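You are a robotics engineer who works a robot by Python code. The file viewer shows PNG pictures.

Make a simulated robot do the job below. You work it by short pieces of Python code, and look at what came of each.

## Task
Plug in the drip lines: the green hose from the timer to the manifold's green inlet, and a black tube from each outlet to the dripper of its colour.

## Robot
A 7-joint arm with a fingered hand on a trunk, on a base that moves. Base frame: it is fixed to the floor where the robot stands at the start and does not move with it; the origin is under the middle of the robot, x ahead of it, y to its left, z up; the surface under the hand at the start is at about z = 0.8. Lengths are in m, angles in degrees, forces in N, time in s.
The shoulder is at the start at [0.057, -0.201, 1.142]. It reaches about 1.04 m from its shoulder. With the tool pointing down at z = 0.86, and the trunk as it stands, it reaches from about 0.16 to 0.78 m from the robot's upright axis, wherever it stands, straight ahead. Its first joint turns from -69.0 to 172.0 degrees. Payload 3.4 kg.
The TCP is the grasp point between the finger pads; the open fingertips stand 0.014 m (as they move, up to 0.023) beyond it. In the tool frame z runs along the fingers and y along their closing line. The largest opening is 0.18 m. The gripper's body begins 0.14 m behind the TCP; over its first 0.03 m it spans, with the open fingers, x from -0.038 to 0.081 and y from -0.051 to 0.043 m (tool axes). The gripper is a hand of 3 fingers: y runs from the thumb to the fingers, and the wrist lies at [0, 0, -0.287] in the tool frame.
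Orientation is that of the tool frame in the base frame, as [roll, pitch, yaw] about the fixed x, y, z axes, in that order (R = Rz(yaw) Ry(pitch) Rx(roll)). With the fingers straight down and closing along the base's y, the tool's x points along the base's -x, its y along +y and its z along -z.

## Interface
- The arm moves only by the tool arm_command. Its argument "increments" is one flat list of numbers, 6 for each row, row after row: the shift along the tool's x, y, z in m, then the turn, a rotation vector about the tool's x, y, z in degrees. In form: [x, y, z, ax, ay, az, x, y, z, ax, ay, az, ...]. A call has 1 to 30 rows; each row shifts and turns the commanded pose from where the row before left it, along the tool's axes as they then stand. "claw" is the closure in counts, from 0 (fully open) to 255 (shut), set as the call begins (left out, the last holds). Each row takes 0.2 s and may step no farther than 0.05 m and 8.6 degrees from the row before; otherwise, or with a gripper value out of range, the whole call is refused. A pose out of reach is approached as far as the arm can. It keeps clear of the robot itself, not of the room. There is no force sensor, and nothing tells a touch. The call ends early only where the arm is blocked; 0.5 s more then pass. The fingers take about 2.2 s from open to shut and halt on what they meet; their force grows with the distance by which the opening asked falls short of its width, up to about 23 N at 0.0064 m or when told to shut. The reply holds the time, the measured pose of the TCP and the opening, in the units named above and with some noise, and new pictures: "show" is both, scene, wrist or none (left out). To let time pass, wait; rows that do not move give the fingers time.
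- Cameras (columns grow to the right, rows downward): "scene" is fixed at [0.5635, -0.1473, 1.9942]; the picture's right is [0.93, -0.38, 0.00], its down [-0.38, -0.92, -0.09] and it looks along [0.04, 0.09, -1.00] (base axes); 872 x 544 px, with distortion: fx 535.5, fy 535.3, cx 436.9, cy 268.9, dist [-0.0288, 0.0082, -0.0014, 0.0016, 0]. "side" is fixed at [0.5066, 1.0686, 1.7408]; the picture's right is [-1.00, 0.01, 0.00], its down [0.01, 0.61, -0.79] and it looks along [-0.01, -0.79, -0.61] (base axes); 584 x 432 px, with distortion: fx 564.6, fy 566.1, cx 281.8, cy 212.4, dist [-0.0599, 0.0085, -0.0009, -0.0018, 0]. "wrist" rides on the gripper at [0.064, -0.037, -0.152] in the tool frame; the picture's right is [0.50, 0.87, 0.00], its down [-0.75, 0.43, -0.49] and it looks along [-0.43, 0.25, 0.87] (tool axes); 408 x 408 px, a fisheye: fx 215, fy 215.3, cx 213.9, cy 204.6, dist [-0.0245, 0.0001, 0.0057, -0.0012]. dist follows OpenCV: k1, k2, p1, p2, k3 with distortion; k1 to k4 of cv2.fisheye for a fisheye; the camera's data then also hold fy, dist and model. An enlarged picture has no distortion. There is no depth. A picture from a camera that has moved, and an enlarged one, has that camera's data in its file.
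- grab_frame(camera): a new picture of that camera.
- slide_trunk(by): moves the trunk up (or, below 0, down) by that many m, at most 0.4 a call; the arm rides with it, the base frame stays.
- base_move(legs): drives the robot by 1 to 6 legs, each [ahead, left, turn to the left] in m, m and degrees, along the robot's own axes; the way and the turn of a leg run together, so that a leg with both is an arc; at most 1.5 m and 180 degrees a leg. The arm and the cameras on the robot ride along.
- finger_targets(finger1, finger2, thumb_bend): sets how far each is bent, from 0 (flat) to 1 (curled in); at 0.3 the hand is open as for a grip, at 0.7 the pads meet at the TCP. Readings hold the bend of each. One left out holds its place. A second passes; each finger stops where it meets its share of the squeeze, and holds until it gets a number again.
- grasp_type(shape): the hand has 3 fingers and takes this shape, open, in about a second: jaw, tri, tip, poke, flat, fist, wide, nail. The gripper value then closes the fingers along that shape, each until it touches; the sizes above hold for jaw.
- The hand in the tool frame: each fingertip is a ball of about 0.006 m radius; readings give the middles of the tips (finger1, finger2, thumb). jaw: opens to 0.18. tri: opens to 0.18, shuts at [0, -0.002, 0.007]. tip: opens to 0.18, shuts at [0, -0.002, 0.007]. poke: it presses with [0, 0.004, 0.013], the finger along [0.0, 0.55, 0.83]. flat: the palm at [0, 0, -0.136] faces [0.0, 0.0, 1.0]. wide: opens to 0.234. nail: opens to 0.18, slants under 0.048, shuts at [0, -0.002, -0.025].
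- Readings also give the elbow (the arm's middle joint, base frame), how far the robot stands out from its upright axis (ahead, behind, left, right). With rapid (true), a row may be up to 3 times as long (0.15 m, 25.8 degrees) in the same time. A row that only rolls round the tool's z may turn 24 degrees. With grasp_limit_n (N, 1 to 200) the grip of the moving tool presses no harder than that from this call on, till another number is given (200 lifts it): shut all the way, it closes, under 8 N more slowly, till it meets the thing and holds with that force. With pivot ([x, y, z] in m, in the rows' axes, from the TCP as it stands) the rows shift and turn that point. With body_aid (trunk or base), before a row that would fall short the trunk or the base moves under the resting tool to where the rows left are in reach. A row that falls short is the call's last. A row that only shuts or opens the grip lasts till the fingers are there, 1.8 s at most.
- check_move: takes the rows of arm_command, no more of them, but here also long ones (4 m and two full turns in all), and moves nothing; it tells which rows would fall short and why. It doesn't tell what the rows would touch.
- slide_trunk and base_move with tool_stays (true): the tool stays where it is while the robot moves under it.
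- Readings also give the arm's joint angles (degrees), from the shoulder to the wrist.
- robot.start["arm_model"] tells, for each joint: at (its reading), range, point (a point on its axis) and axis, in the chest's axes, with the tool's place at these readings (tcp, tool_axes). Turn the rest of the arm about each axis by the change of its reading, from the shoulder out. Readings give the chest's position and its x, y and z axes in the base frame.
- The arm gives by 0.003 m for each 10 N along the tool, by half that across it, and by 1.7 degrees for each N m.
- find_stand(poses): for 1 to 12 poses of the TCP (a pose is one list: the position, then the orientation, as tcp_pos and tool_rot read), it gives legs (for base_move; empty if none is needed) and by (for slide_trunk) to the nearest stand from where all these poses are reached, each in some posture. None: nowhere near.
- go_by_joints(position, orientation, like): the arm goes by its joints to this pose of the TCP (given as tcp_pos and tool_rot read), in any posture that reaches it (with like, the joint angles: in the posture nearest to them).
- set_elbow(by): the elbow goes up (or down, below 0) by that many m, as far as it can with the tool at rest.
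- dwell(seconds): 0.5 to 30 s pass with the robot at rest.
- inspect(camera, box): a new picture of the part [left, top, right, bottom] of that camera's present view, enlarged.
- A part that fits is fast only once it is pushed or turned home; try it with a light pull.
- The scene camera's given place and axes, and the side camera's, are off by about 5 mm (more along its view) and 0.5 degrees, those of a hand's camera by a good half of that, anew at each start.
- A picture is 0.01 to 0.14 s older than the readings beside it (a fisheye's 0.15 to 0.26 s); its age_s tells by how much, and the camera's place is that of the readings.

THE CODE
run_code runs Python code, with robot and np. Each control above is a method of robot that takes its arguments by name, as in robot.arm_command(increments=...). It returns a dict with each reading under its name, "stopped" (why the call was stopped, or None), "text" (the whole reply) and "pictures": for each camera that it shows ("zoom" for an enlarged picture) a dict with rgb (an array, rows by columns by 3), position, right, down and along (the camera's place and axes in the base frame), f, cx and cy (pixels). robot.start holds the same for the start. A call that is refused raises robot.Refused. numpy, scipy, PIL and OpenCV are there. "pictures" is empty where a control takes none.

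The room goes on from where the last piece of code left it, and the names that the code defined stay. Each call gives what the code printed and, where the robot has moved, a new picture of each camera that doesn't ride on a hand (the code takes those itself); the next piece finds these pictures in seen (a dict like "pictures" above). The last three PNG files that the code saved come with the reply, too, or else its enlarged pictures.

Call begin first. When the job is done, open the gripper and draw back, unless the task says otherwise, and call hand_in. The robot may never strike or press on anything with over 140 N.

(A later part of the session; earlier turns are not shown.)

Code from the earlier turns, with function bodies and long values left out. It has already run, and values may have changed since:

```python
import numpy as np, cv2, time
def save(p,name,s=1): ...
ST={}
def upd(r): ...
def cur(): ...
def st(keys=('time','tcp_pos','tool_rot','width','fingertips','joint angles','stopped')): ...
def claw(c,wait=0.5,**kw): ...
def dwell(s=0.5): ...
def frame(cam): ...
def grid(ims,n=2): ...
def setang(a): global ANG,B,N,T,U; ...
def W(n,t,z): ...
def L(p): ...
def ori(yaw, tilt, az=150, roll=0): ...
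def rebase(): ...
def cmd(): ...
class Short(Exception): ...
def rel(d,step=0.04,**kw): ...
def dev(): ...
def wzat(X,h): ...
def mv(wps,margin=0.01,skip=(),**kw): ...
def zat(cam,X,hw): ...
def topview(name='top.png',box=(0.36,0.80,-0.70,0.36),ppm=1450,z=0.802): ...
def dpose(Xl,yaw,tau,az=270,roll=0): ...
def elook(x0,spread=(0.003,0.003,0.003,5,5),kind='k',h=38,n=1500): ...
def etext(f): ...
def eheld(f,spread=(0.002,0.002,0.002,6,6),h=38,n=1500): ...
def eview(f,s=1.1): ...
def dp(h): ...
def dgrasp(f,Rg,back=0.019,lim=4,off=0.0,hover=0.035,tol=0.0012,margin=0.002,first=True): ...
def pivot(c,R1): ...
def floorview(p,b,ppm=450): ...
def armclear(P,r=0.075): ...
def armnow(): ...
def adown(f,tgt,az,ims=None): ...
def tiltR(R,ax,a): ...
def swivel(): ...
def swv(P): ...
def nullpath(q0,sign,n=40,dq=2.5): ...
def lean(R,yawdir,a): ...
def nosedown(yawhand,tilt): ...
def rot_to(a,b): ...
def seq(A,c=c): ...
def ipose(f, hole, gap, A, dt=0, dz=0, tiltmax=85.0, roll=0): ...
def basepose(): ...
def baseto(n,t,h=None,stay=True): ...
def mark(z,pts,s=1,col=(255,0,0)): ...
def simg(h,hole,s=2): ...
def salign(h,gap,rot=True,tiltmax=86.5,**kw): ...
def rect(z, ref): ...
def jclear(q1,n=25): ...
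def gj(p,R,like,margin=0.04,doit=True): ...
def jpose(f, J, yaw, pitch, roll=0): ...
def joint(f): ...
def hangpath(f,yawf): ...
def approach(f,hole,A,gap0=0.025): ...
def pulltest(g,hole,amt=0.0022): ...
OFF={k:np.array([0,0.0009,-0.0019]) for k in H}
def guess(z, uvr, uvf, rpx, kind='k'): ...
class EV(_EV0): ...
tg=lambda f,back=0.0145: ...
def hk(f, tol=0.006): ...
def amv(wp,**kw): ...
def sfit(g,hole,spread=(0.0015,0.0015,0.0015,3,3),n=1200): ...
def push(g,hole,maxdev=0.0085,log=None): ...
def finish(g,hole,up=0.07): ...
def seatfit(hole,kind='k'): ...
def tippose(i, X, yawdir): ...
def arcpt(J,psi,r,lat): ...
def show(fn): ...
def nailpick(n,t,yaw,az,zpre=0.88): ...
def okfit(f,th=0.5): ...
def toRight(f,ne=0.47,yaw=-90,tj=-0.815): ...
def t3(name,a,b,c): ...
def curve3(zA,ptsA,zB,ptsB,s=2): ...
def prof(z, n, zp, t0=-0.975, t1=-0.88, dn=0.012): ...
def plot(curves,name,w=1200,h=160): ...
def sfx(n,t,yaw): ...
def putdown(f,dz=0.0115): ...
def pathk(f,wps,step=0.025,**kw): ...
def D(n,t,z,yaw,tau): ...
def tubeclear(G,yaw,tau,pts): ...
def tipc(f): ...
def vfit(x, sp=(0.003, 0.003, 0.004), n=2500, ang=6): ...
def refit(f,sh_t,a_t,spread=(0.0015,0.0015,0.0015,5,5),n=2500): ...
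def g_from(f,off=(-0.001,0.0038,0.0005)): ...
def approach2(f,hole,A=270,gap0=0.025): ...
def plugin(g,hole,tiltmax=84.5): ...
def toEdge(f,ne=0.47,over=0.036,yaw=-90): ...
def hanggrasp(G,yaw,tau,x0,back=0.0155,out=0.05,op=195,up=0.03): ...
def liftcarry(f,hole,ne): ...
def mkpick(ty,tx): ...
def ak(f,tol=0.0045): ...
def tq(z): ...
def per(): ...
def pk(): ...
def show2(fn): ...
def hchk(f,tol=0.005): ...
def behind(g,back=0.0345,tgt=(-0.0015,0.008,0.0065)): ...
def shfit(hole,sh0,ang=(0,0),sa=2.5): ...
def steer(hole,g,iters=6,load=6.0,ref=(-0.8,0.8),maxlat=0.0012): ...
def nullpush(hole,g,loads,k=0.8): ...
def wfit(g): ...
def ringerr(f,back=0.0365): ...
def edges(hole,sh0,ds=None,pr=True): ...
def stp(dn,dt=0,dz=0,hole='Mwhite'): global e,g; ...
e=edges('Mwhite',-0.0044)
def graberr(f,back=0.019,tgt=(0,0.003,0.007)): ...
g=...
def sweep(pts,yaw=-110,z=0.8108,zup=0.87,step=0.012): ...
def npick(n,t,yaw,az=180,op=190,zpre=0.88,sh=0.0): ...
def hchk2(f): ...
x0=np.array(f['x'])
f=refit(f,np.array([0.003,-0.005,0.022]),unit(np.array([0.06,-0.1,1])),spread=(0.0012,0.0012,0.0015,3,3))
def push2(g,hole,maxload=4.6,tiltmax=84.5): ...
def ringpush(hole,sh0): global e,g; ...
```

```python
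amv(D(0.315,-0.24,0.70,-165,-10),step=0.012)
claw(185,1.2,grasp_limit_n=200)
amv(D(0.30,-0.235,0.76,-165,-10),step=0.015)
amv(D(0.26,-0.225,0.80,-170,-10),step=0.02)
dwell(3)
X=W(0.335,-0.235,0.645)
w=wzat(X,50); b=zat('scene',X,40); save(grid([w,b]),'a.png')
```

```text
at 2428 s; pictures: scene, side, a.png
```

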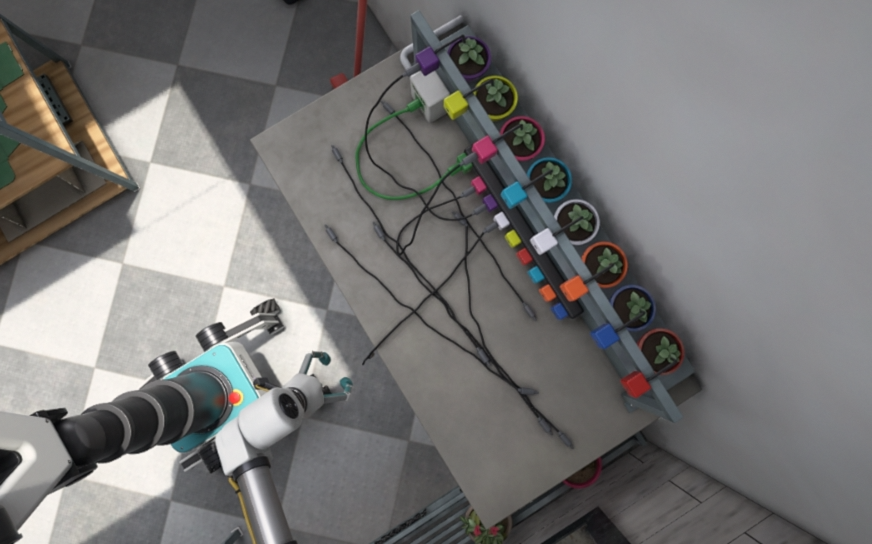

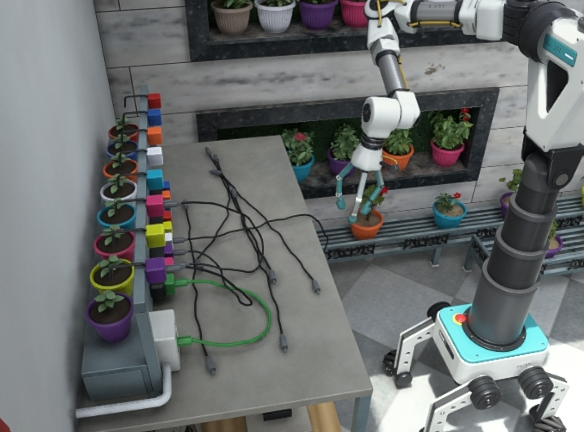

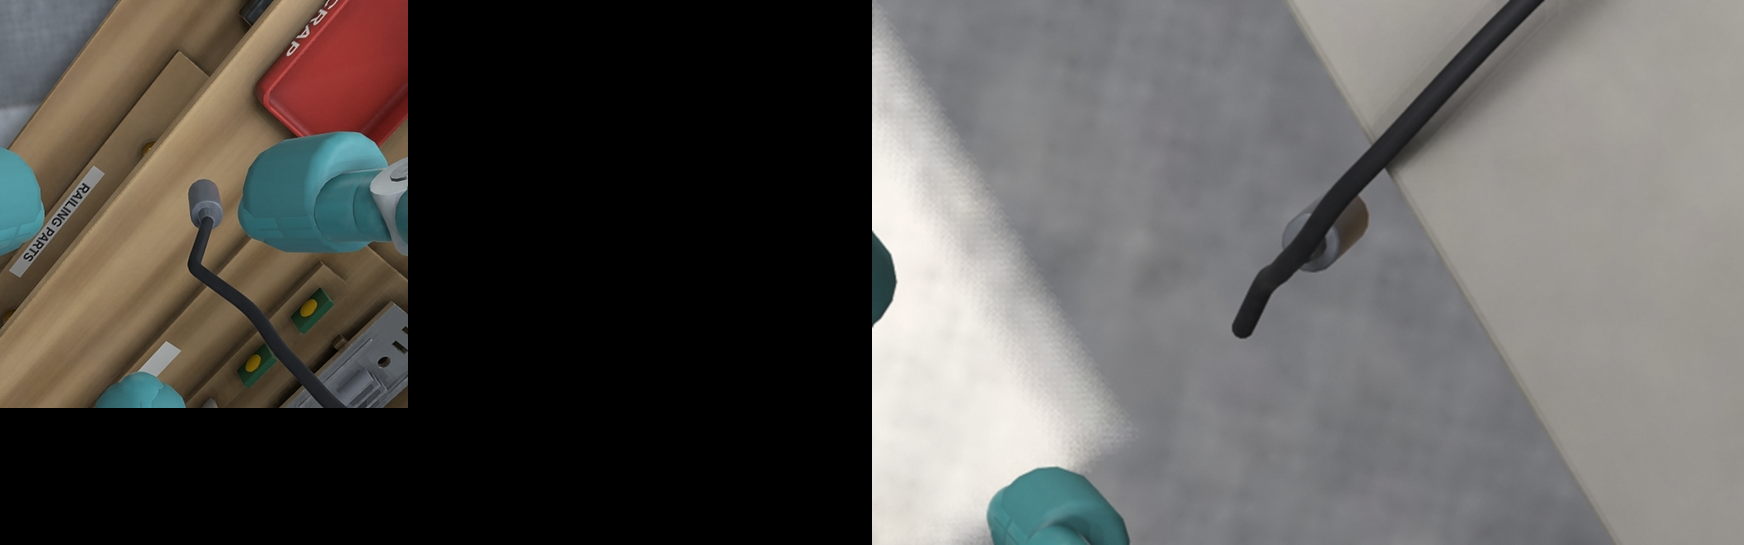

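```python
def centre_on(f,R,back=0.0155,zt=0.007,tol=0.0009,iters=4,margin=-0.002,ims=None):
    for i in range(iters):
        p,Rm=cur(); pc,Rc=cmd()
        P=f['sh']-back*f['a']
        d=P-(p+Rm@np.array([0,0,zt]))
        dt_=Rm.T@d
        if i>0 and np.hypot(dt_[0],dt_[1])<tol and abs(dt_[2])<0.002: break
        k=1.0 if np.linalg.norm(d)>0.004 else 0.8
        mv([(pc+k*d,R)],step=0.012,margin=margin,free=False); dwell(0.7)
        f=vfit(f['x'],sp=(0.002,0.002,0.003),n=2000,ang=4) if f['x'][4]<-60 else elook(f['x'],(0.002,0.002,0.003,4,4),n=2000)
        etext(f)
        if f['q'][0][0]<0.4: save(eview(f,1.3),'bad.png'); raise Short('fit')
    return f
def hanggrasp2(G,yaw,tau,x0,back=0.0155,out=0.05,op=195,up=0.03,close=249,lim=14,margin=0.004):
    p,R=dpose(G,yaw,tau); o=np.array([np.cos(np.radians(yaw)),np.sin(np.radians(yaw)),0])
    if ST.get('shape')!='jaw': upd(robot.grasp_type(shape='jaw'))
    claw(op,0.6,grasp_limit_n=200)
    amv(dpose(G+out*o+np.array([0,0,up]),yaw,tau),step=0.025,margin=margin); dwell(0.7)
    f=vfit(x0,sp=(0.004,0.004,0.005),n=3500) if x0[4]<-60 else elook(x0,(0.004,0.004,0.005,6,6),n=3500)
    etext(f); ims=[eview(f)]
    if f['q'][0][0]<0.45: save(grid(ims),'hg.png'); raise Short('fit')
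    f=centre_on(f,R,back,zt=0.027,iters=1)
    f=centre_on(f,R,back,zt=0.007,iters=4); ims.append(eview(f))
    s0,a0=f['sh_t'].copy(),f['a_t'].copy()
    c=s0-back*a0; print('  centre',np.round(c*1000,1))
    if np.hypot(c[0],c[1])>0.002: save(grid(ims),'hg.png'); raise Short('not centred')
    claw(close,1.0,grasp_limit_n=4); print(ST['fingertips'],ST['width'])
    claw(close,0.7,grasp_limit_n=lim); print(ST['fingertips'],ST['width'])
    f=refit(f,s0,a0,spread=(0.0015,0.0015,0.0015,3,3)); etext(f); ims.append(eview(f))
    save(grid(ims,3),'hg.png')
    return f
f=vfit(x0,sp=(0.004,0.004,0.005),n=3000); etext(f)
G=L(f['sh']-0.0155*f['a']); x0=np.array(f['x'])
f=hanggrasp2(G,-160,-14,x0)
```

```text
tool: sh [-21.2  48.7 200.9] a [0.046 0.018 0.999] | x [  0.343   -0.2303   0.6174  24.5324 -78.5883] [(0.74, 0.67, 1.0)] [-0.8 -0.3  0.3]
 tool: sh [ 0.5 41.1 60.5] a [ 0.006 -0.062  0.998] | x [  0.3411  -0.2296   0.6199  21.7323 -79.4213] [(0.62, 0.59, 0.76)] [-0.7  0.1  0.2]
 tool: sh [-0.8 -0.7 41.2] a [ 0.022 -0.057  0.998] | x [  0.341   -0.2311   0.6202  26.4483 -78.8921] [(0.72, 0.71, 1.0)] [1.  0.1 0.6]
 tool: sh [ 0.9  1.5 21.2] a [ 0.01  -0.059  0.998] | x [  0.3427  -0.2295   0.6216  23.3697 -79.2314] [(0.7, 0.57, 1.0)] [ 0.2 -0.2  1.3]
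 tool: sh [-0.3 -0.3 20.1] a [ 0.008 -0.058  0.998] | x [  0.3411  -0.2302   0.621   22.2833 -79.1264] [(0.71, 0.58, 1.0)] [-0.9 -1.1 -0.4]
  centre [-0.5  0.6  4.6]
[[0.01, 0.0059, 0.0071], [-0.0084, 0.0048, 0.0066], [-0.0001, -0.0117, 0.0066]] 0.0127
[[0.0103, 0.0062, 0.0066], [-0.0079, 0.0051, 0.0067], [0.0002, -0.0103, 0.0062]] 0.0126
 tool: sh [ 1.4 -0.  20.3] a [ 0.042 -0.046  0.998] | x [  0.3408  -0.2284   0.6209  31.7234 -78.193 ] [(0.46, 0.53, 0.49)] [-0.9 -1.1 -0.4]
at 2440 s; pictures: scene, side, hg.png
```

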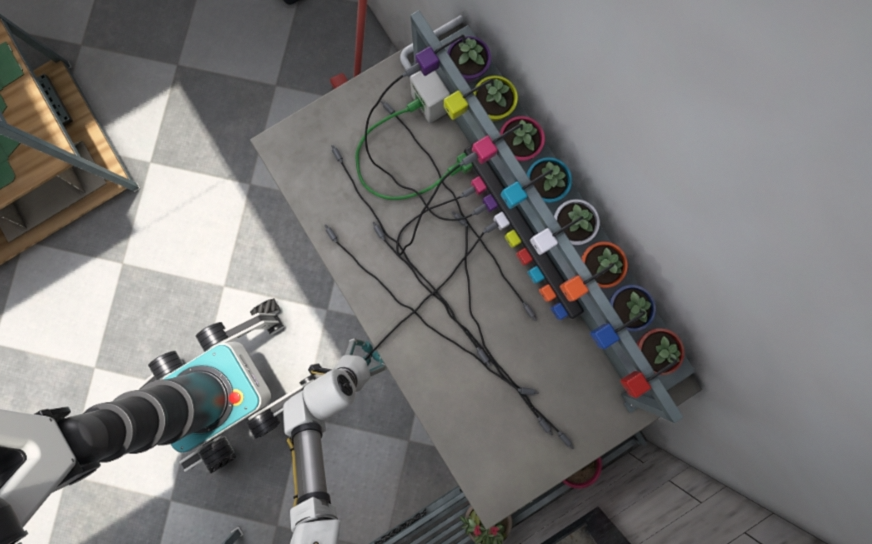

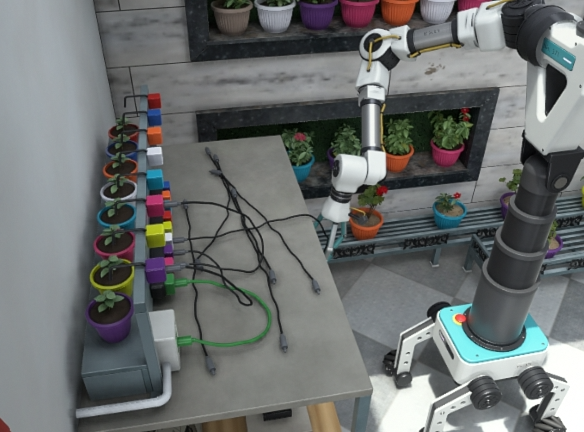

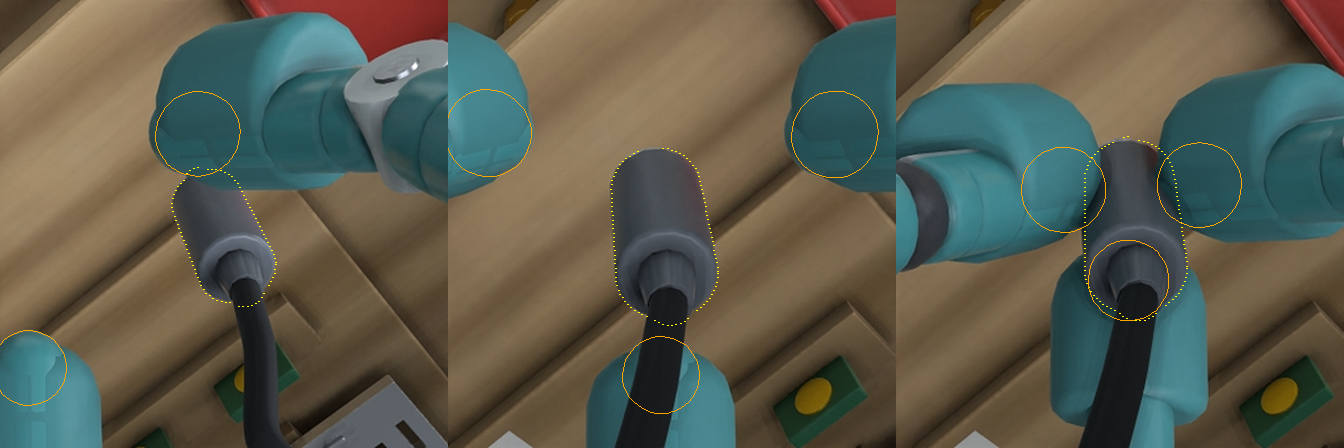

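```python
def hk(f,tol=0.006):
    t=np.array(ST['fingertips'])
    gp=[np.linalg.norm(t[i]-t[j])*1000 for i,j in ((0,1),(0,2),(1,2))]
    h=eheld(f,(0.0012,0.0012,0.0015,3,3),h=38,n=700)
    print('   gaps',np.round(gp,1),'sh',np.round(h['sh_t']*1000,1),'a',np.round(h['a_t'],2),h['q'][0],np.round(dev(),1))
    if sum(gp)<45: save(eview(h,1.3),'bad.png'); raise Short('lost')
    if h['q'][0][0]>0.36 and np.linalg.norm(h['sh_t']-f['sh_t'])<0.004: f.update(h)
    save(eview(h,0.9),'k.png')
pathk(f,[D(0.325,-0.232,0.70,-163,-9),D(0.312,-0.24,0.80,-167,-2),D(0.325,-0.25,0.88,-165,8)],margin=0.004)
pathk(f,[D(0.42,-0.30,0.96,-125,40)])
baseto(-0.10,-0.075,0,stay=True); hk(f)
pathk(f,[D(0.52,-0.33,1.02,-85,62),D(0.60,-0.31,1.05,-45,74),D(0.655,-0.27,1.05,-18,79),D(0.675,-0.235,1.045,-3,84)])
print(st(('joint angles',)))
```

```text
gaps [17.8 19.3 16.7] sh [ 1.2 -0.3 20.4] a [ 0.04 -0.06  1.  ] (0.47, 0.57, 0.52) [-0.2 -0.3 -0.2]
   gaps [17.8 19.3 16.7] sh [ 1.4 -0.4 20.1] a [ 0.05 -0.06  1.  ] (0.48, 0.56, 0.53) [ 0.1 -0.6 -0.3]
   gaps [17.8 19.3 16.7] sh [ 1.4 -0.5 20.8] a [ 0.03 -0.06  1.  ] (0.47, 0.59, 0.54) [ 0.   0.8 -0.4]
   gaps [17.8 19.3 16.7] sh [ 1.4 -0.5 20.1] a [ 0.07 -0.08  1.  ] (0.41, 0.63, 0.47) [-1.  -1.2 -1.8]
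 base [-0.101 -0.073  0.287] None tool moved [-0.0018 -0.0013  0.0008]
   gaps [17.8 19.3 16.7] sh [ 1.6 -0.6 20. ] a [ 0.02 -0.05  1.  ] (0.42, 0.62, 0.51) [0. 0. 0.]
   gaps [17.8 19.3 16.7] sh [ 1.8 -0.6 19.6] a [ 0.04 -0.07  1.  ] (0.43, 0.63, 0.52) [0.7 0.  3.2]
   gaps [18.  19.1 16.7] sh [ 1.6 -1.3 19.7] a [ 0.02 -0.09  1.  ] (0.51, 0.63, 0.54) [-0.   1.6  0.6]
   gaps [18.  19.1 16.7] sh [ 2.1 -0.7 19.3] a [ 0.06 -0.07  1.  ] (0.44, 0.6, 0.48) [-0.1  1.4  1.2]
   gaps [18.  19.1 16.7] sh [ 1.4 -1.4 20.2] a [-0.  -0.1  1. ] (0.53, 0.65, 0.6) [0.9 0.8 2.2]
{'joint angles': [96.5, 35.4, -138.8, 103.1, -16.3, -73.1, -44.6]}
None
at 2456 s; pictures: scene, side, k.png
```

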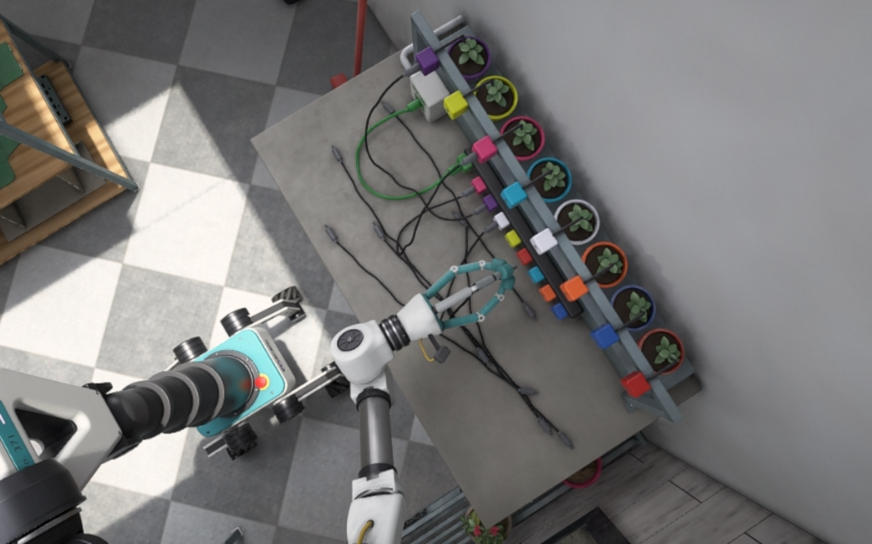

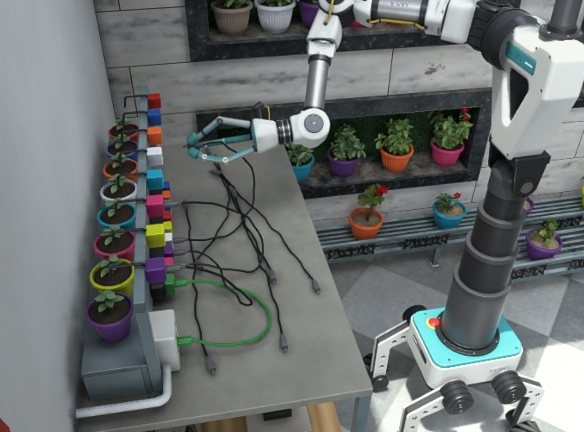

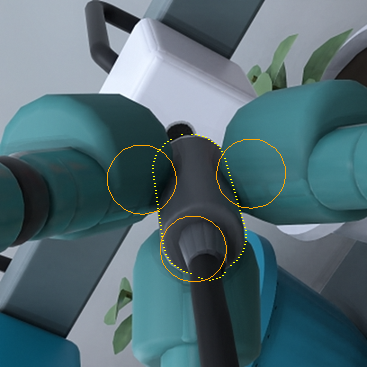

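```python
upd(robot.set_elbow(by=-0.08)); rebase(); print(st(('joint angles',))); hk(f)
g=approach2(f,'Dwhite')
save(grid(simg(g,'Dwhite')),'a.png')
```

```text
{'joint angles': [79.6, 42.4, -115.2, 102.1, -22.5, -69.2, -60.8]}
None
   gaps [18.  19.1 16.7] sh [ 1.  -1.2 21. ] a [-0.01 -0.08  1.  ] (0.5, 0.64, 0.58) [0. 0. 0.]
 tool: sh [ 0.8 -1.1 21.7] a [ 0.005 -0.096  0.995] | x [ 0.6894 -0.2355  1.0441 -3.136  -0.4989] [(0.5, 0.64, 0.57)] [0. 0. 0.]
  tip [-29.2  -3.2   1.4] sh [-40.8  -3.4   1.2] ang [1.1 0.6] tool [ 2.5  2.  18.4] [(0.49, 0.59, 0.51), (0.38, 0.47, 0.5)] dev [-0.9 -0.2 -1.2]
at 2459 s; pictures: scene, side, k.png, a.png
```

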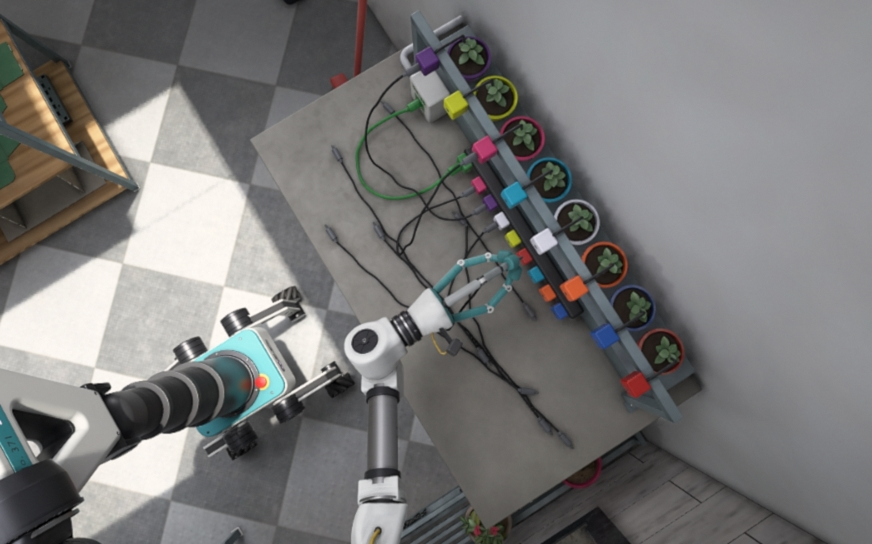

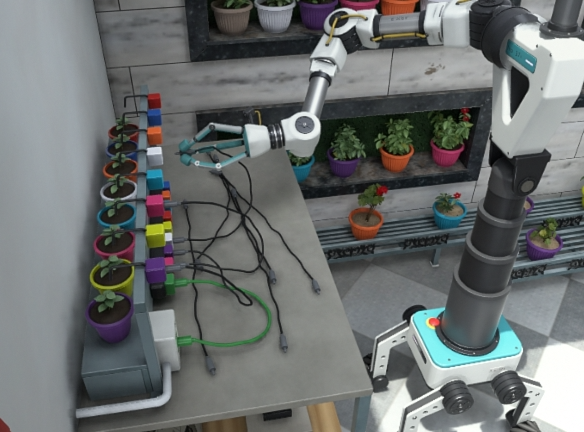

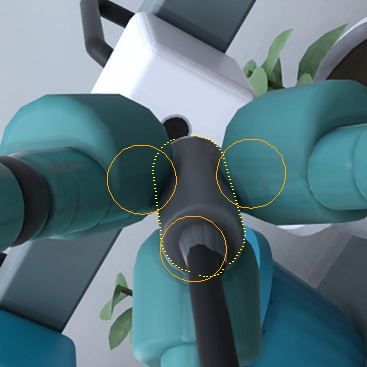

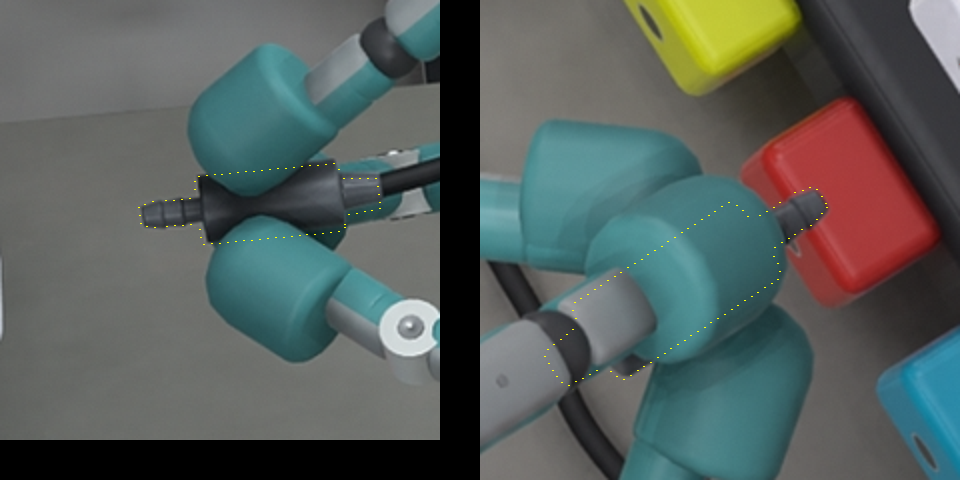

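```python
def plugin2(g,hole,tiltmax=84.5):
    s0=g['st'].copy()
    salign(g,0.012,tiltmax=tiltmax); dwell(0.5)
    g=sfit(g,hole,spread=(0.001,0.001,0.0012,2,2))
    if np.abs(g['tip'][1:]).max()>0.0035 or min(g['q'][0][0],g['q'][1][0])<0.22 or np.abs(g['st']-s0).max()>0.0035:
        save(grid(simg(g,hole)),'a.png'); raise Short('check the fit')
    salign(g,0.003,rot=False,step=0.005); dwell(0.5)
    g=sfit(g,hole,spread=(0.001,0.001,0.001,1.5,1.5))
    for i in range(2):
        if np.abs(g['tip'][1:]).max()<0.0008: break
        rel((0,-0.8*g['tip'][1],-0.8*g['tip'][2]),step=0.003,free=False); dwell(0.5)
        g=sfit(g,hole,spread=(0.001,0.001,0.001,1.5,1.5))
    g=push2(g,hole)
    save(grid(simg(g,hole)),'a.png')
    return g
g=plugin2(g,'Dwhite',tiltmax=88)
print(ST['fingertips'])
```

```text
tip [-11.6  -1.1   0.9] sh [-23.2  -1.    0.9] ang [-0.6  0.2] tool [ 1.9  2.8 18.9] [(0.46, 0.61, 0.57), (0.33, 0.47, 0.52)] dev [-0.9 -1.6  0.4]
  tip [-3.4 -0.4 -0.7] sh [-15.   -0.4  -0.8] ang [-0.1  0.2] tool [ 1.5  3.4 18.8] [(0.47, 0.6, 0.55), (0.3, 0.49, 0.49)] dev [-1.1 -2.5  0.3]
  tip [-0.4  0.6  0.4] sh [-12.    0.6   0.3] ang [0.3 0.3] tool [ 1.3  2.6 17.3] [(0.48, 0.59, 0.57), (0.3, 0.48, 0.5)] dev [ 0.8 -2.  -0. ]
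  tip [ 0.8 -0.4  0.9] sh [-10.8  -0.    0.9] ang [-2.  -0.3] tool [ 2.2  2.  16.5] [(0.45, 0.62, 0.45), (0.33, 0.49, 0.48)] dev [ 0.2 -1.3  0.1]
  tip [ 2.1 -0.7  0.6] sh [-9.4  0.1  0.7] ang [-3.9 -0.2] tool [ 2.3  1.9 16. ] [(0.43, 0.62, 0.42), (0.32, 0.49, 0.47)] dev [-0.5 -1.4  0.3]
  tip [ 3.5 -1.3 -0.1] sh [-8.1 -0.6 -0.1] ang [-3.7 -0. ] tool [ 1.7  1.9 16.1] [(0.41, 0.57, 0.45), (0.3, 0.49, 0.5)] dev [-1.4 -1.9 -0. ]
  tip [ 5.4 -0.8  0.8] sh [-6.2 -0.2  0.9] ang [-2.8 -0.4] tool [ 1.9  2.3 16.7] [(0.37, 0.59, 0.38), (0.3, 0.48, 0.5)] dev [-2.3 -1.   1.4]
  tip [ 6.2 -2.  -0.8] sh [-5.4 -1.3 -1. ] ang [-3.4  1. ] tool [ 2.5  2.  17.2] [(0.38, 0.62, 0.47), (0.28, 0.48, 0.53)] dev [-4.3 -1.1 -0.1]
  tip [ 7.5 -1.1  0.3] sh [-4.1 -0.5 -0.2] ang [-3.2  2.4] tool [ 2.3  1.5 16.6] [(0.35, 0.65, 0.5), (0.26, 0.48, 0.48)] dev [-3.5 -0.7 -0.7]
  tip [ 7.6 -0.4  0.7] sh [-4.   0.1  0.3] ang [-2.4  2. ] tool [ 1.8  1.5 16.5] [(0.36, 0.61, 0.48), (0.27, 0.49, 0.47)] dev [-4.5 -0.4 -0.8]
  tip [ 6.8 -2.3  0.4] sh [-4.8 -1.7 -0.2] ang [-3.1  3. ] tool [ 1.6  1.5 15.3] [(0.38, 0.63, 0.49), (0.27, 0.45, 0.51)] dev [-5.3 -1.8 -1.6]
[[0.01, 0.006, 0.0057], [-0.0062, 0.0033, 0.0063], [0.0002, -0.0103, 0.0062]]
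at 2473 s; pictures: scene, side, a.png
```

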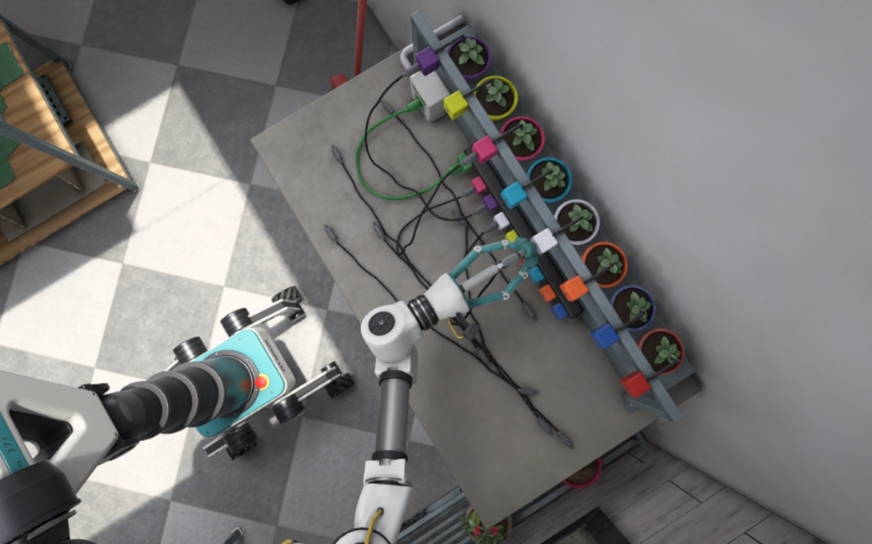

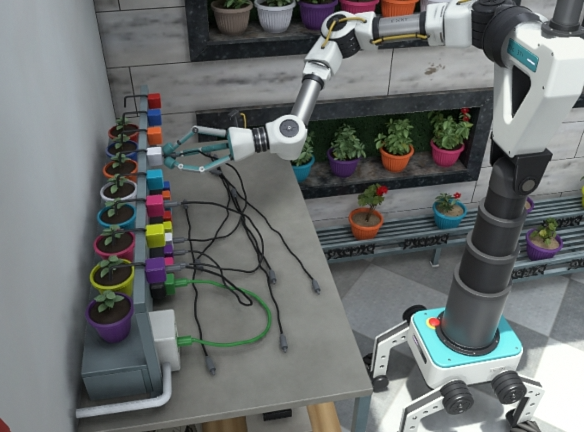

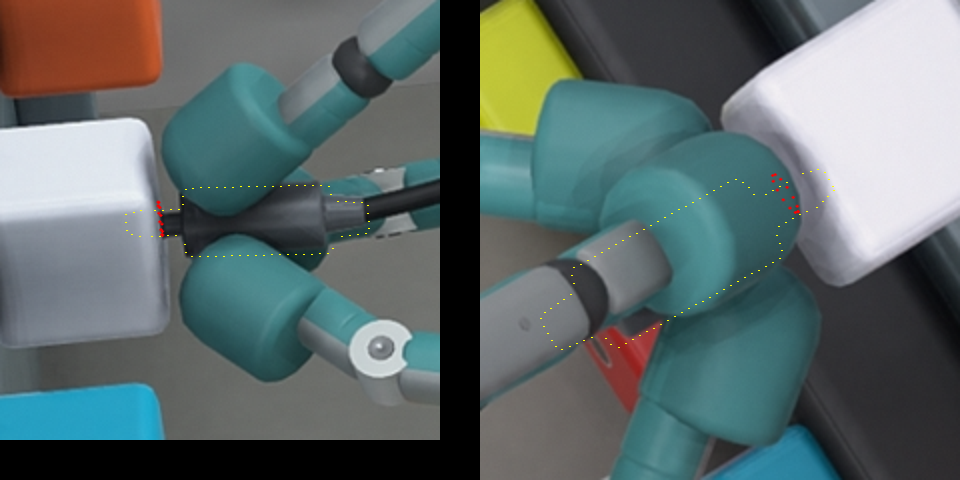

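```python
g=ringpush('Dwhite',-0.0045)
save(grid(simg(g,'Dwhite')),'a.png')
```

```text
tip [ 7.4 -0.2  0.7] sh [-4.2 -0.3  0.5] ang [0.3 1.2] tool [ 0.9  1.5 15.3] [(0.39, 0.88, 0.49), (0.35, 0.52, 0.46)] dev [ 0.5 -1.1 -0.9]
  tip [ 7.6 -0.6  0.9] sh [-3.9 -0.5  0.5] ang [-0.2  1.9] tool [-2.1  1.2 45.2] [(0.52, 0.97, 0.87), (0.41, 0.8, 0.63)] dev [-0.4 -0.6 -0.2]
  ring err [ 1.3  0.2 -2.5]
  edges t,z [-0.86  0.42] yaw,pitch [0.4 1.1]
  edges t,z [-0.91  0.39] yaw,pitch [-0.   1.3]
  tip [ 7.6 -0.7  0.9] sh [-4.  -0.7  0.6] ang [0.  1.5] tool [-1.3 -0.6 45.2] [(0.48, 0.96, 0.77), (0.44, 0.85, 0.67)] dev [-2.6  0.  -0.3]
  edges t,z [-0.76  0.42] yaw,pitch [-0.5  1.3]
  tip [ 7.6 -0.6  0.9] sh [-4.  -0.6  0.6] ang [-0.3  1.3] tool [-2.5 -0.  43.9] [(0.47, 0.96, 0.75), (0.44, 0.86, 0.67)] dev [-3.2 -1.5 -0.4]
  edges t,z [-0.51  0.51] yaw,pitch [-1.2  2. ]
  tip [ 7.7 -0.6  0.9] sh [-3.9 -0.4  0.5] ang [-1.1  1.9] tool [-1.   0.1 43.7] [(0.47, 0.95, 0.72), (0.44, 0.86, 0.67)] dev [-4.9  0.2 -0.9]
  edges t,z [-0.56  0.54] yaw,pitch [-1.2  0.9]
  tip [ 7.7 -0.6  0.7] sh [-3.9 -0.4  0.5] ang [-1.   0.8] tool [-1.   0.8 43. ] [(0.47, 0.93, 0.7), (0.42, 0.87, 0.67)] dev [-5.8  0.6 -0.9]
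  edges t,z [-0.66  0.37] yaw,pitch [-0.7  1.4]
  tip [ 7.7 -0.6  0.7] sh [-3.9 -0.4  0.5] ang [-0.9  1.2] tool [-0.6  0.7 41.3] [(0.46, 0.88, 0.68), (0.4, 0.78, 0.64)] dev [-4.7  1.4 -1.6]
  edges t,z [-0.51  0.63] yaw,pitch [0.7 1.2]
  tip [ 7.9 -0.4  0.9] sh [-3.7 -0.5  0.6] ang [0.5 1.3] tool [-1.7  2.5 39.7] [(0.44, 0.87, 0.64), (0.39, 0.78, 0.61)] dev [-4.6  0.3 -0.4]
  edges t,z [-0.51  0.63] yaw,pitch [1.4 0.8]
  tip [ 8.3 -0.1  0.9] sh [-3.3 -0.4  0.6] ang [1.9 1.3] tool [-2.1  2.7 39.8] [(0.44, 0.87, 0.63), (0.39, 0.79, 0.61)] dev [-6.1 -0.4 -0.6]
  edges t,z [-0.26  0.77] yaw,pitch [0.9 1.3]
  tip [11.7 -0.4  1.2] sh [ 0.1 -0.5  0.9] ang [0.5 1.5] tool [-1.7  4.2 41.2] [(0.44, 0.91, 0.67), (0.36, 0.78, 0.64)] dev [-4.4 -0.7  1.1]
  edges t,z [-0.17  1.06] yaw,pitch [-0.7 -0.4]
  tip [12.  -0.6  0.7] sh [ 0.4 -0.4  0.7] ang [-0.8 -0.2] tool [-0.4  3.4 40.2] [(0.46, 0.85, 0.67), (0.39, 0.78, 0.6)] dev [-5.2  0.1 -0.4]
  edges t,z [-0.31  0.75] yaw,pitch [-0.7 -0.4]
  tip [12.4 -0.7  0.6] sh [ 0.8 -0.5  0.6] ang [-0.8 -0.3] tool [-1.   3.2 38.7] [(0.47, 0.87, 0.64), (0.41, 0.77, 0.6)] dev [-4.6 -0.5 -0.6]
at 2493 s; pictures: scene, side, a.png
```

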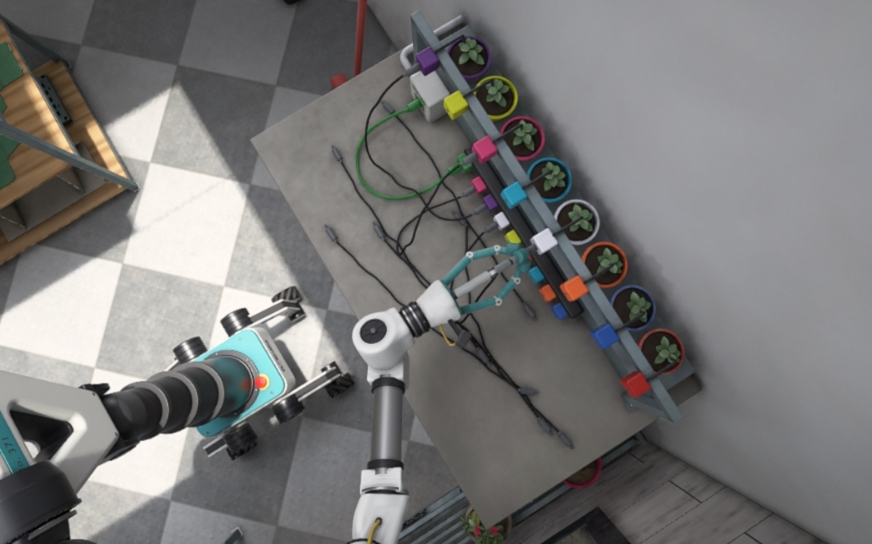

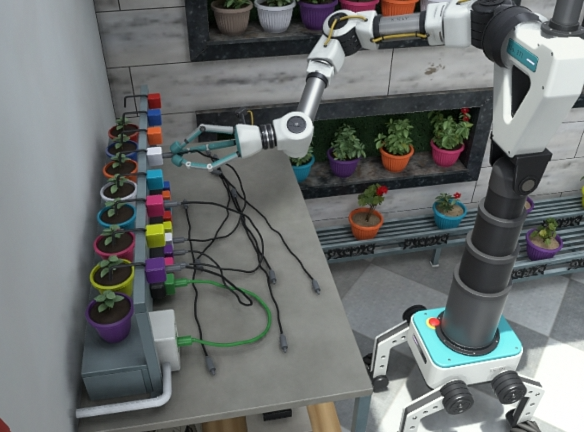

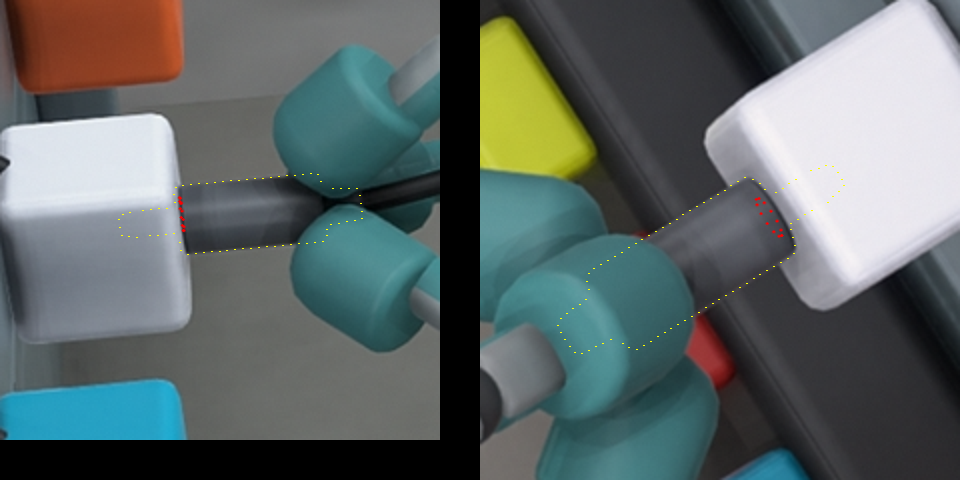

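```python
def finish2(hole,side=-1):
    global g
    d=dev(); rel((d[0]/1000-0.001,0.7*d[1]/1000,0.7*d[2]/1000),step=0.005,free=False); dwell(0.5)
    claw(220,0.8,grasp_limit_n=200)
    g=shfit(hole,0.0008,sa=0.7); f=wfit(g)
    d=graberr(f,back=0.020,tgt=(0,0.0005,0.007)); rel(d,step=0.006,free=False); dwell(0.5)
    claw(249,0.9,grasp_limit_n=6)
    for i in range(2):
        rel((-0.0018,0,0),step=0.002,free=False); dwell(0.5)
    g=shfit(hole,0.0008,sa=0.7)
    if g['she'][0]<-0.0005: save(grid(simg(g,hole)),'a.png'); raise Short('CAME OUT')
    retreat(hole,side)
def retreat(hole,side=-1):
    claw(212,0.8,grasp_limit_n=200)
    rel((-0.025,0,0.002),step=0.008); rel((-0.022,0,0.016),step=0.01); rel((-0.012,0,0.03),step=0.015); rel((-0.01,0.04*side,0.02),step=0.02)
    seatfit(hole)
finish2('Dwhite')
mv([D(0.58,-0.33,1.11,-25,68),D(0.48,-0.40,1.08,-60,35),D(0.40,-0.42,1.0,-100,0)],step=0.04)
for k in OFF: OFF[k]=OFF[k]+np.array([0,-0.00045,0.0001 if k[0]=='M' else 0.0005])
amv((W(0.30,-0.42,0.98),ori(-110,0,270)),step=0.04)
topview('top.png'); print(st(('joint angles',)))
```

```text
tip [12.4 -0.5  0.8] sh [ 0.8 -0.4  0.7] ang [-0.3  0.5] tool [-2.5  2.2 40. ] [(0.53, 0.92, 0.81), (0.38, 0.71, 0.55)] dev [-0.4 -1.4 -0.8]
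  tip [12.4 -0.3  0.8] sh [ 0.8 -0.2  0.7] ang [-0.1  0.3] tool [-1.9  1.9 27.1] [(0.46, 0.78, 0.63), (0.31, 0.55, 0.6)] dev [ 3.1 -1.4 -0.7]
seat Dwhite [ 0.8 -0.6  1. ] [-0.5 -0.4] [(0.55, 0.96, 1.0), (0.56, 0.93, 1.0)]
{'joint angles': [91.1, 81.3, -92.9, 137.3, 87.5, -88.2, -13.8]}
None
at 2514 s; pictures: scene, side, top.png
```

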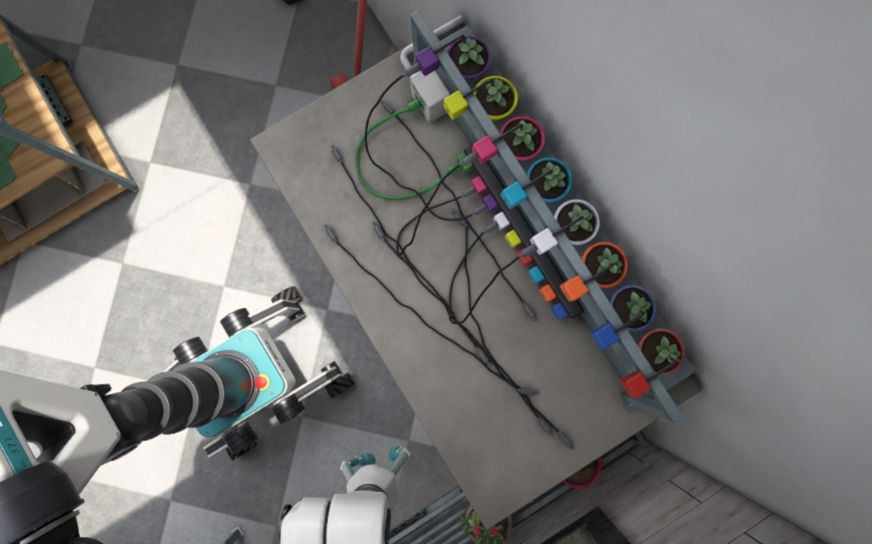

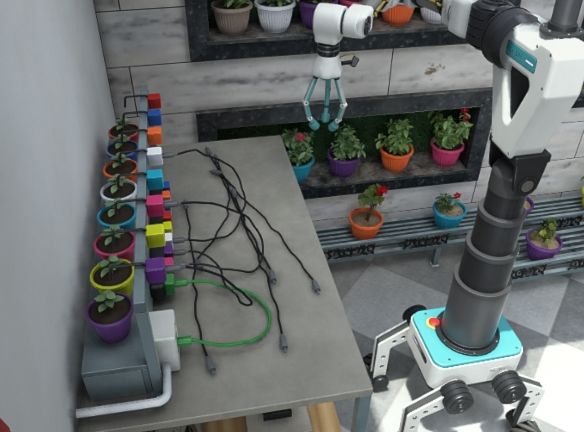

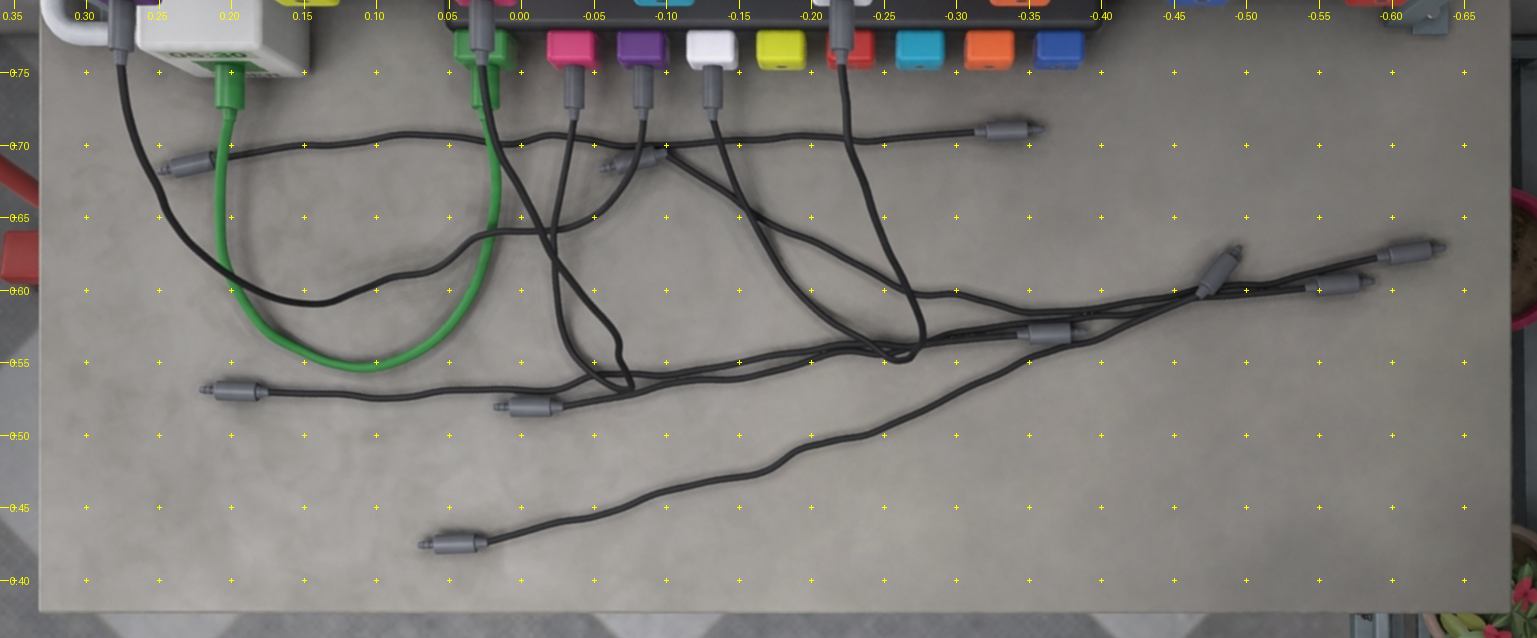

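```python
mv([(W(0.36,-0.25,0.96),ori(-60,0,270)),(W(0.40,-0.05,0.93),ori(0,0,270))],step=0.04)
f=npick(0.426,0.045,92,180)
print(st(('joint angles',)))
```

```text
tool: sh [-14.2  -4.8   9.6] a [-1.     0.003 -0.021] | x [ 0.426   0.0589  0.8027 91.9936  1.2695] [(0.56, 0.99, 1.0)] [ 0.2  0.5 -0.5]
 tool: sh [-13.8  -5.  -18.3] a [-1.     0.003 -0.02 ] | x [ 0.4261  0.0591  0.8023 91.9987  1.2106] [(0.59, 0.96, 1.0)] [-0.5 -0.9 -1.3]
  down [ 1.5 -0.5 -1.5]
  shut [[0.0118, 0.0066, -0.0267], [-0.0126, 0.0075, -0.0245], [0.0005, -0.0147, -0.0244]] [ 0.8  0.3 -1.8]
 tool: sh [-10.5   0.2 -23.4] a [-0.979  0.192 -0.075] | x [  0.4225   0.0552   0.8172 102.9029   4.3408] [(0.46, 0.74, 0.53)] [ 0.4 -1.5 -2.8]
  held [[0.0086, 0.006, -0.0259], [-0.0112, 0.0066, -0.0258], [0.0007, -0.0127, -0.0263]]
{'joint angles': [76.7, 6.1, -104.0, 88.4, 75.5, -74.6, -95.6]}
None
at 2532 s; pictures: scene, side, pick.png
```

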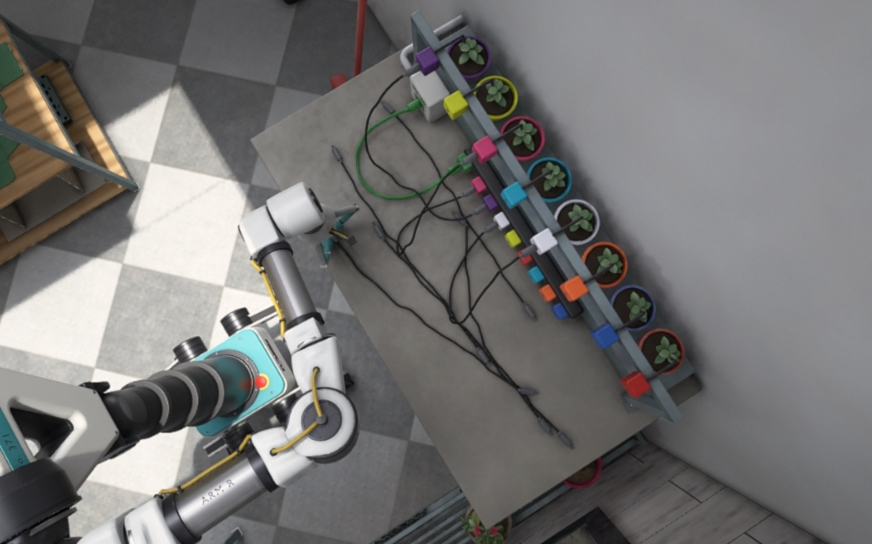

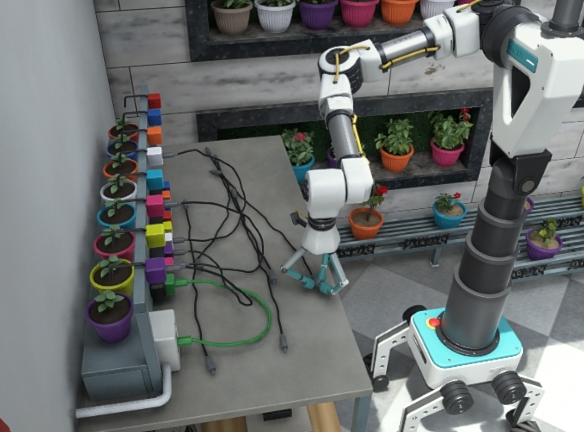

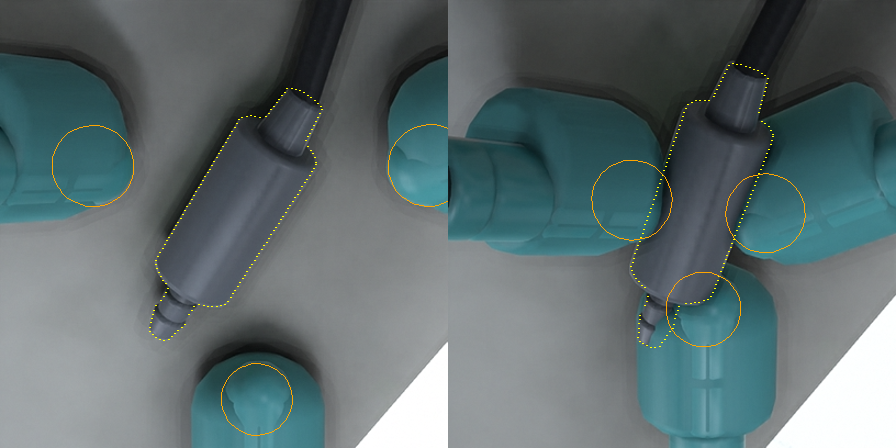

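```python
amv(jpose(f,np.array([0.43,0.12,0.817]),95,0),step=0.015,margin=0.002); hchk2(f)
amv(jpose(f,np.array([0.44,0.235,0.815]),95,0),step=0.015,margin=0.002); hchk2(f)
putdown(f,dz=f['x'][2]-0.8035)
mv([(W(0.36,0.10,0.93),ori(40,0,180)),(W(0.32,-0.10,0.95),ori(-30,0,180))],step=0.04)
topview('top.png')
```

```text
tool: sh [ -9.9  -1.  -25.1] a [-0.976  0.18  -0.126] | x [ 0.4292  0.1547  0.8155 94.3949  3.088 ] [(0.47, 0.73, 0.46)] [ 0.2 -0.5 -1.1]
would fall short: row 1 (row 1: joint 2 at its end (1 is at the shoulder); short by 0.071 m and 2.0 degrees; no clear posture reaches the last pose from here; it does with the base 0.071 m ahead and 0.071 to the left; it does with the tool turned by [30.0, 2.0, 1.0] degrees about the base axes; with body_aid the robot looks for a place from which the rows are in reach)
fingertips at the last pose, as now bent (base frame): [[0.379, 0.322, 0.817], [0.377, 0.342, 0.814], [0.398, 0.333, 0.816]]
Traceback (most recent call last):
  File "code355", line 2, in <module>
    amv(jpose(f,np.array([0.44,0.235,0.815]),95,0),step=0.015,margin=0.002); hchk2(f)
    ~~~^^^^^^^^^^^^^^^^^^^^^^^^^^^^^^^^^^^^^^^^^^^^^^^^^^^^^^^^^^^^^^^^^^^^
  File "code178", line 11, in amv
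    r=mv(wp,**kw); a=armnow()
Short
at 2534 s; pictures: scene, side, 4735_zoom.png
```

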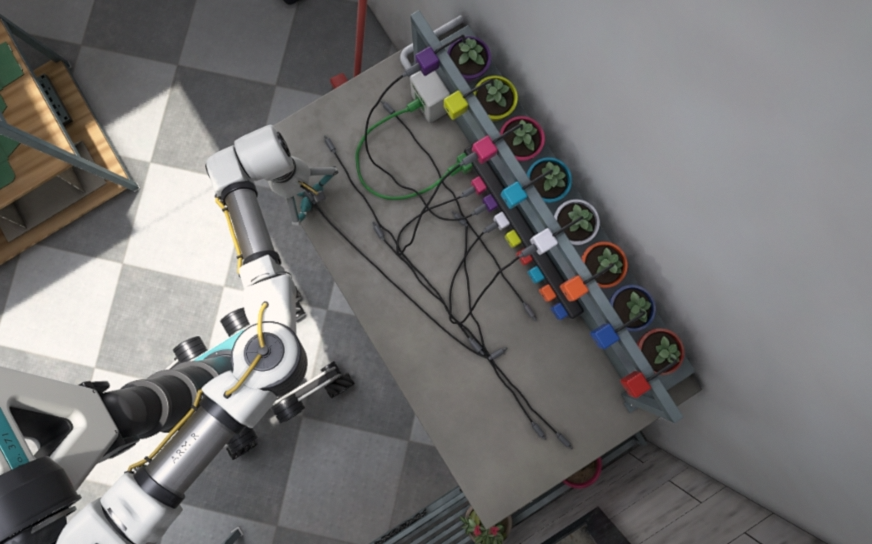

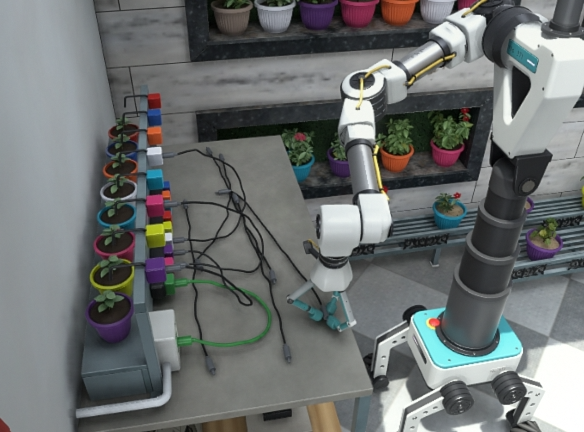

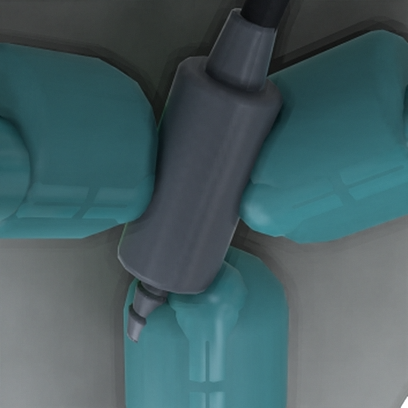

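```python
topview('top.png',box=(0.45,0.72,-0.66,-0.2),ppm=3000)
```

```text
at 2534 s; pictures: top.png
```

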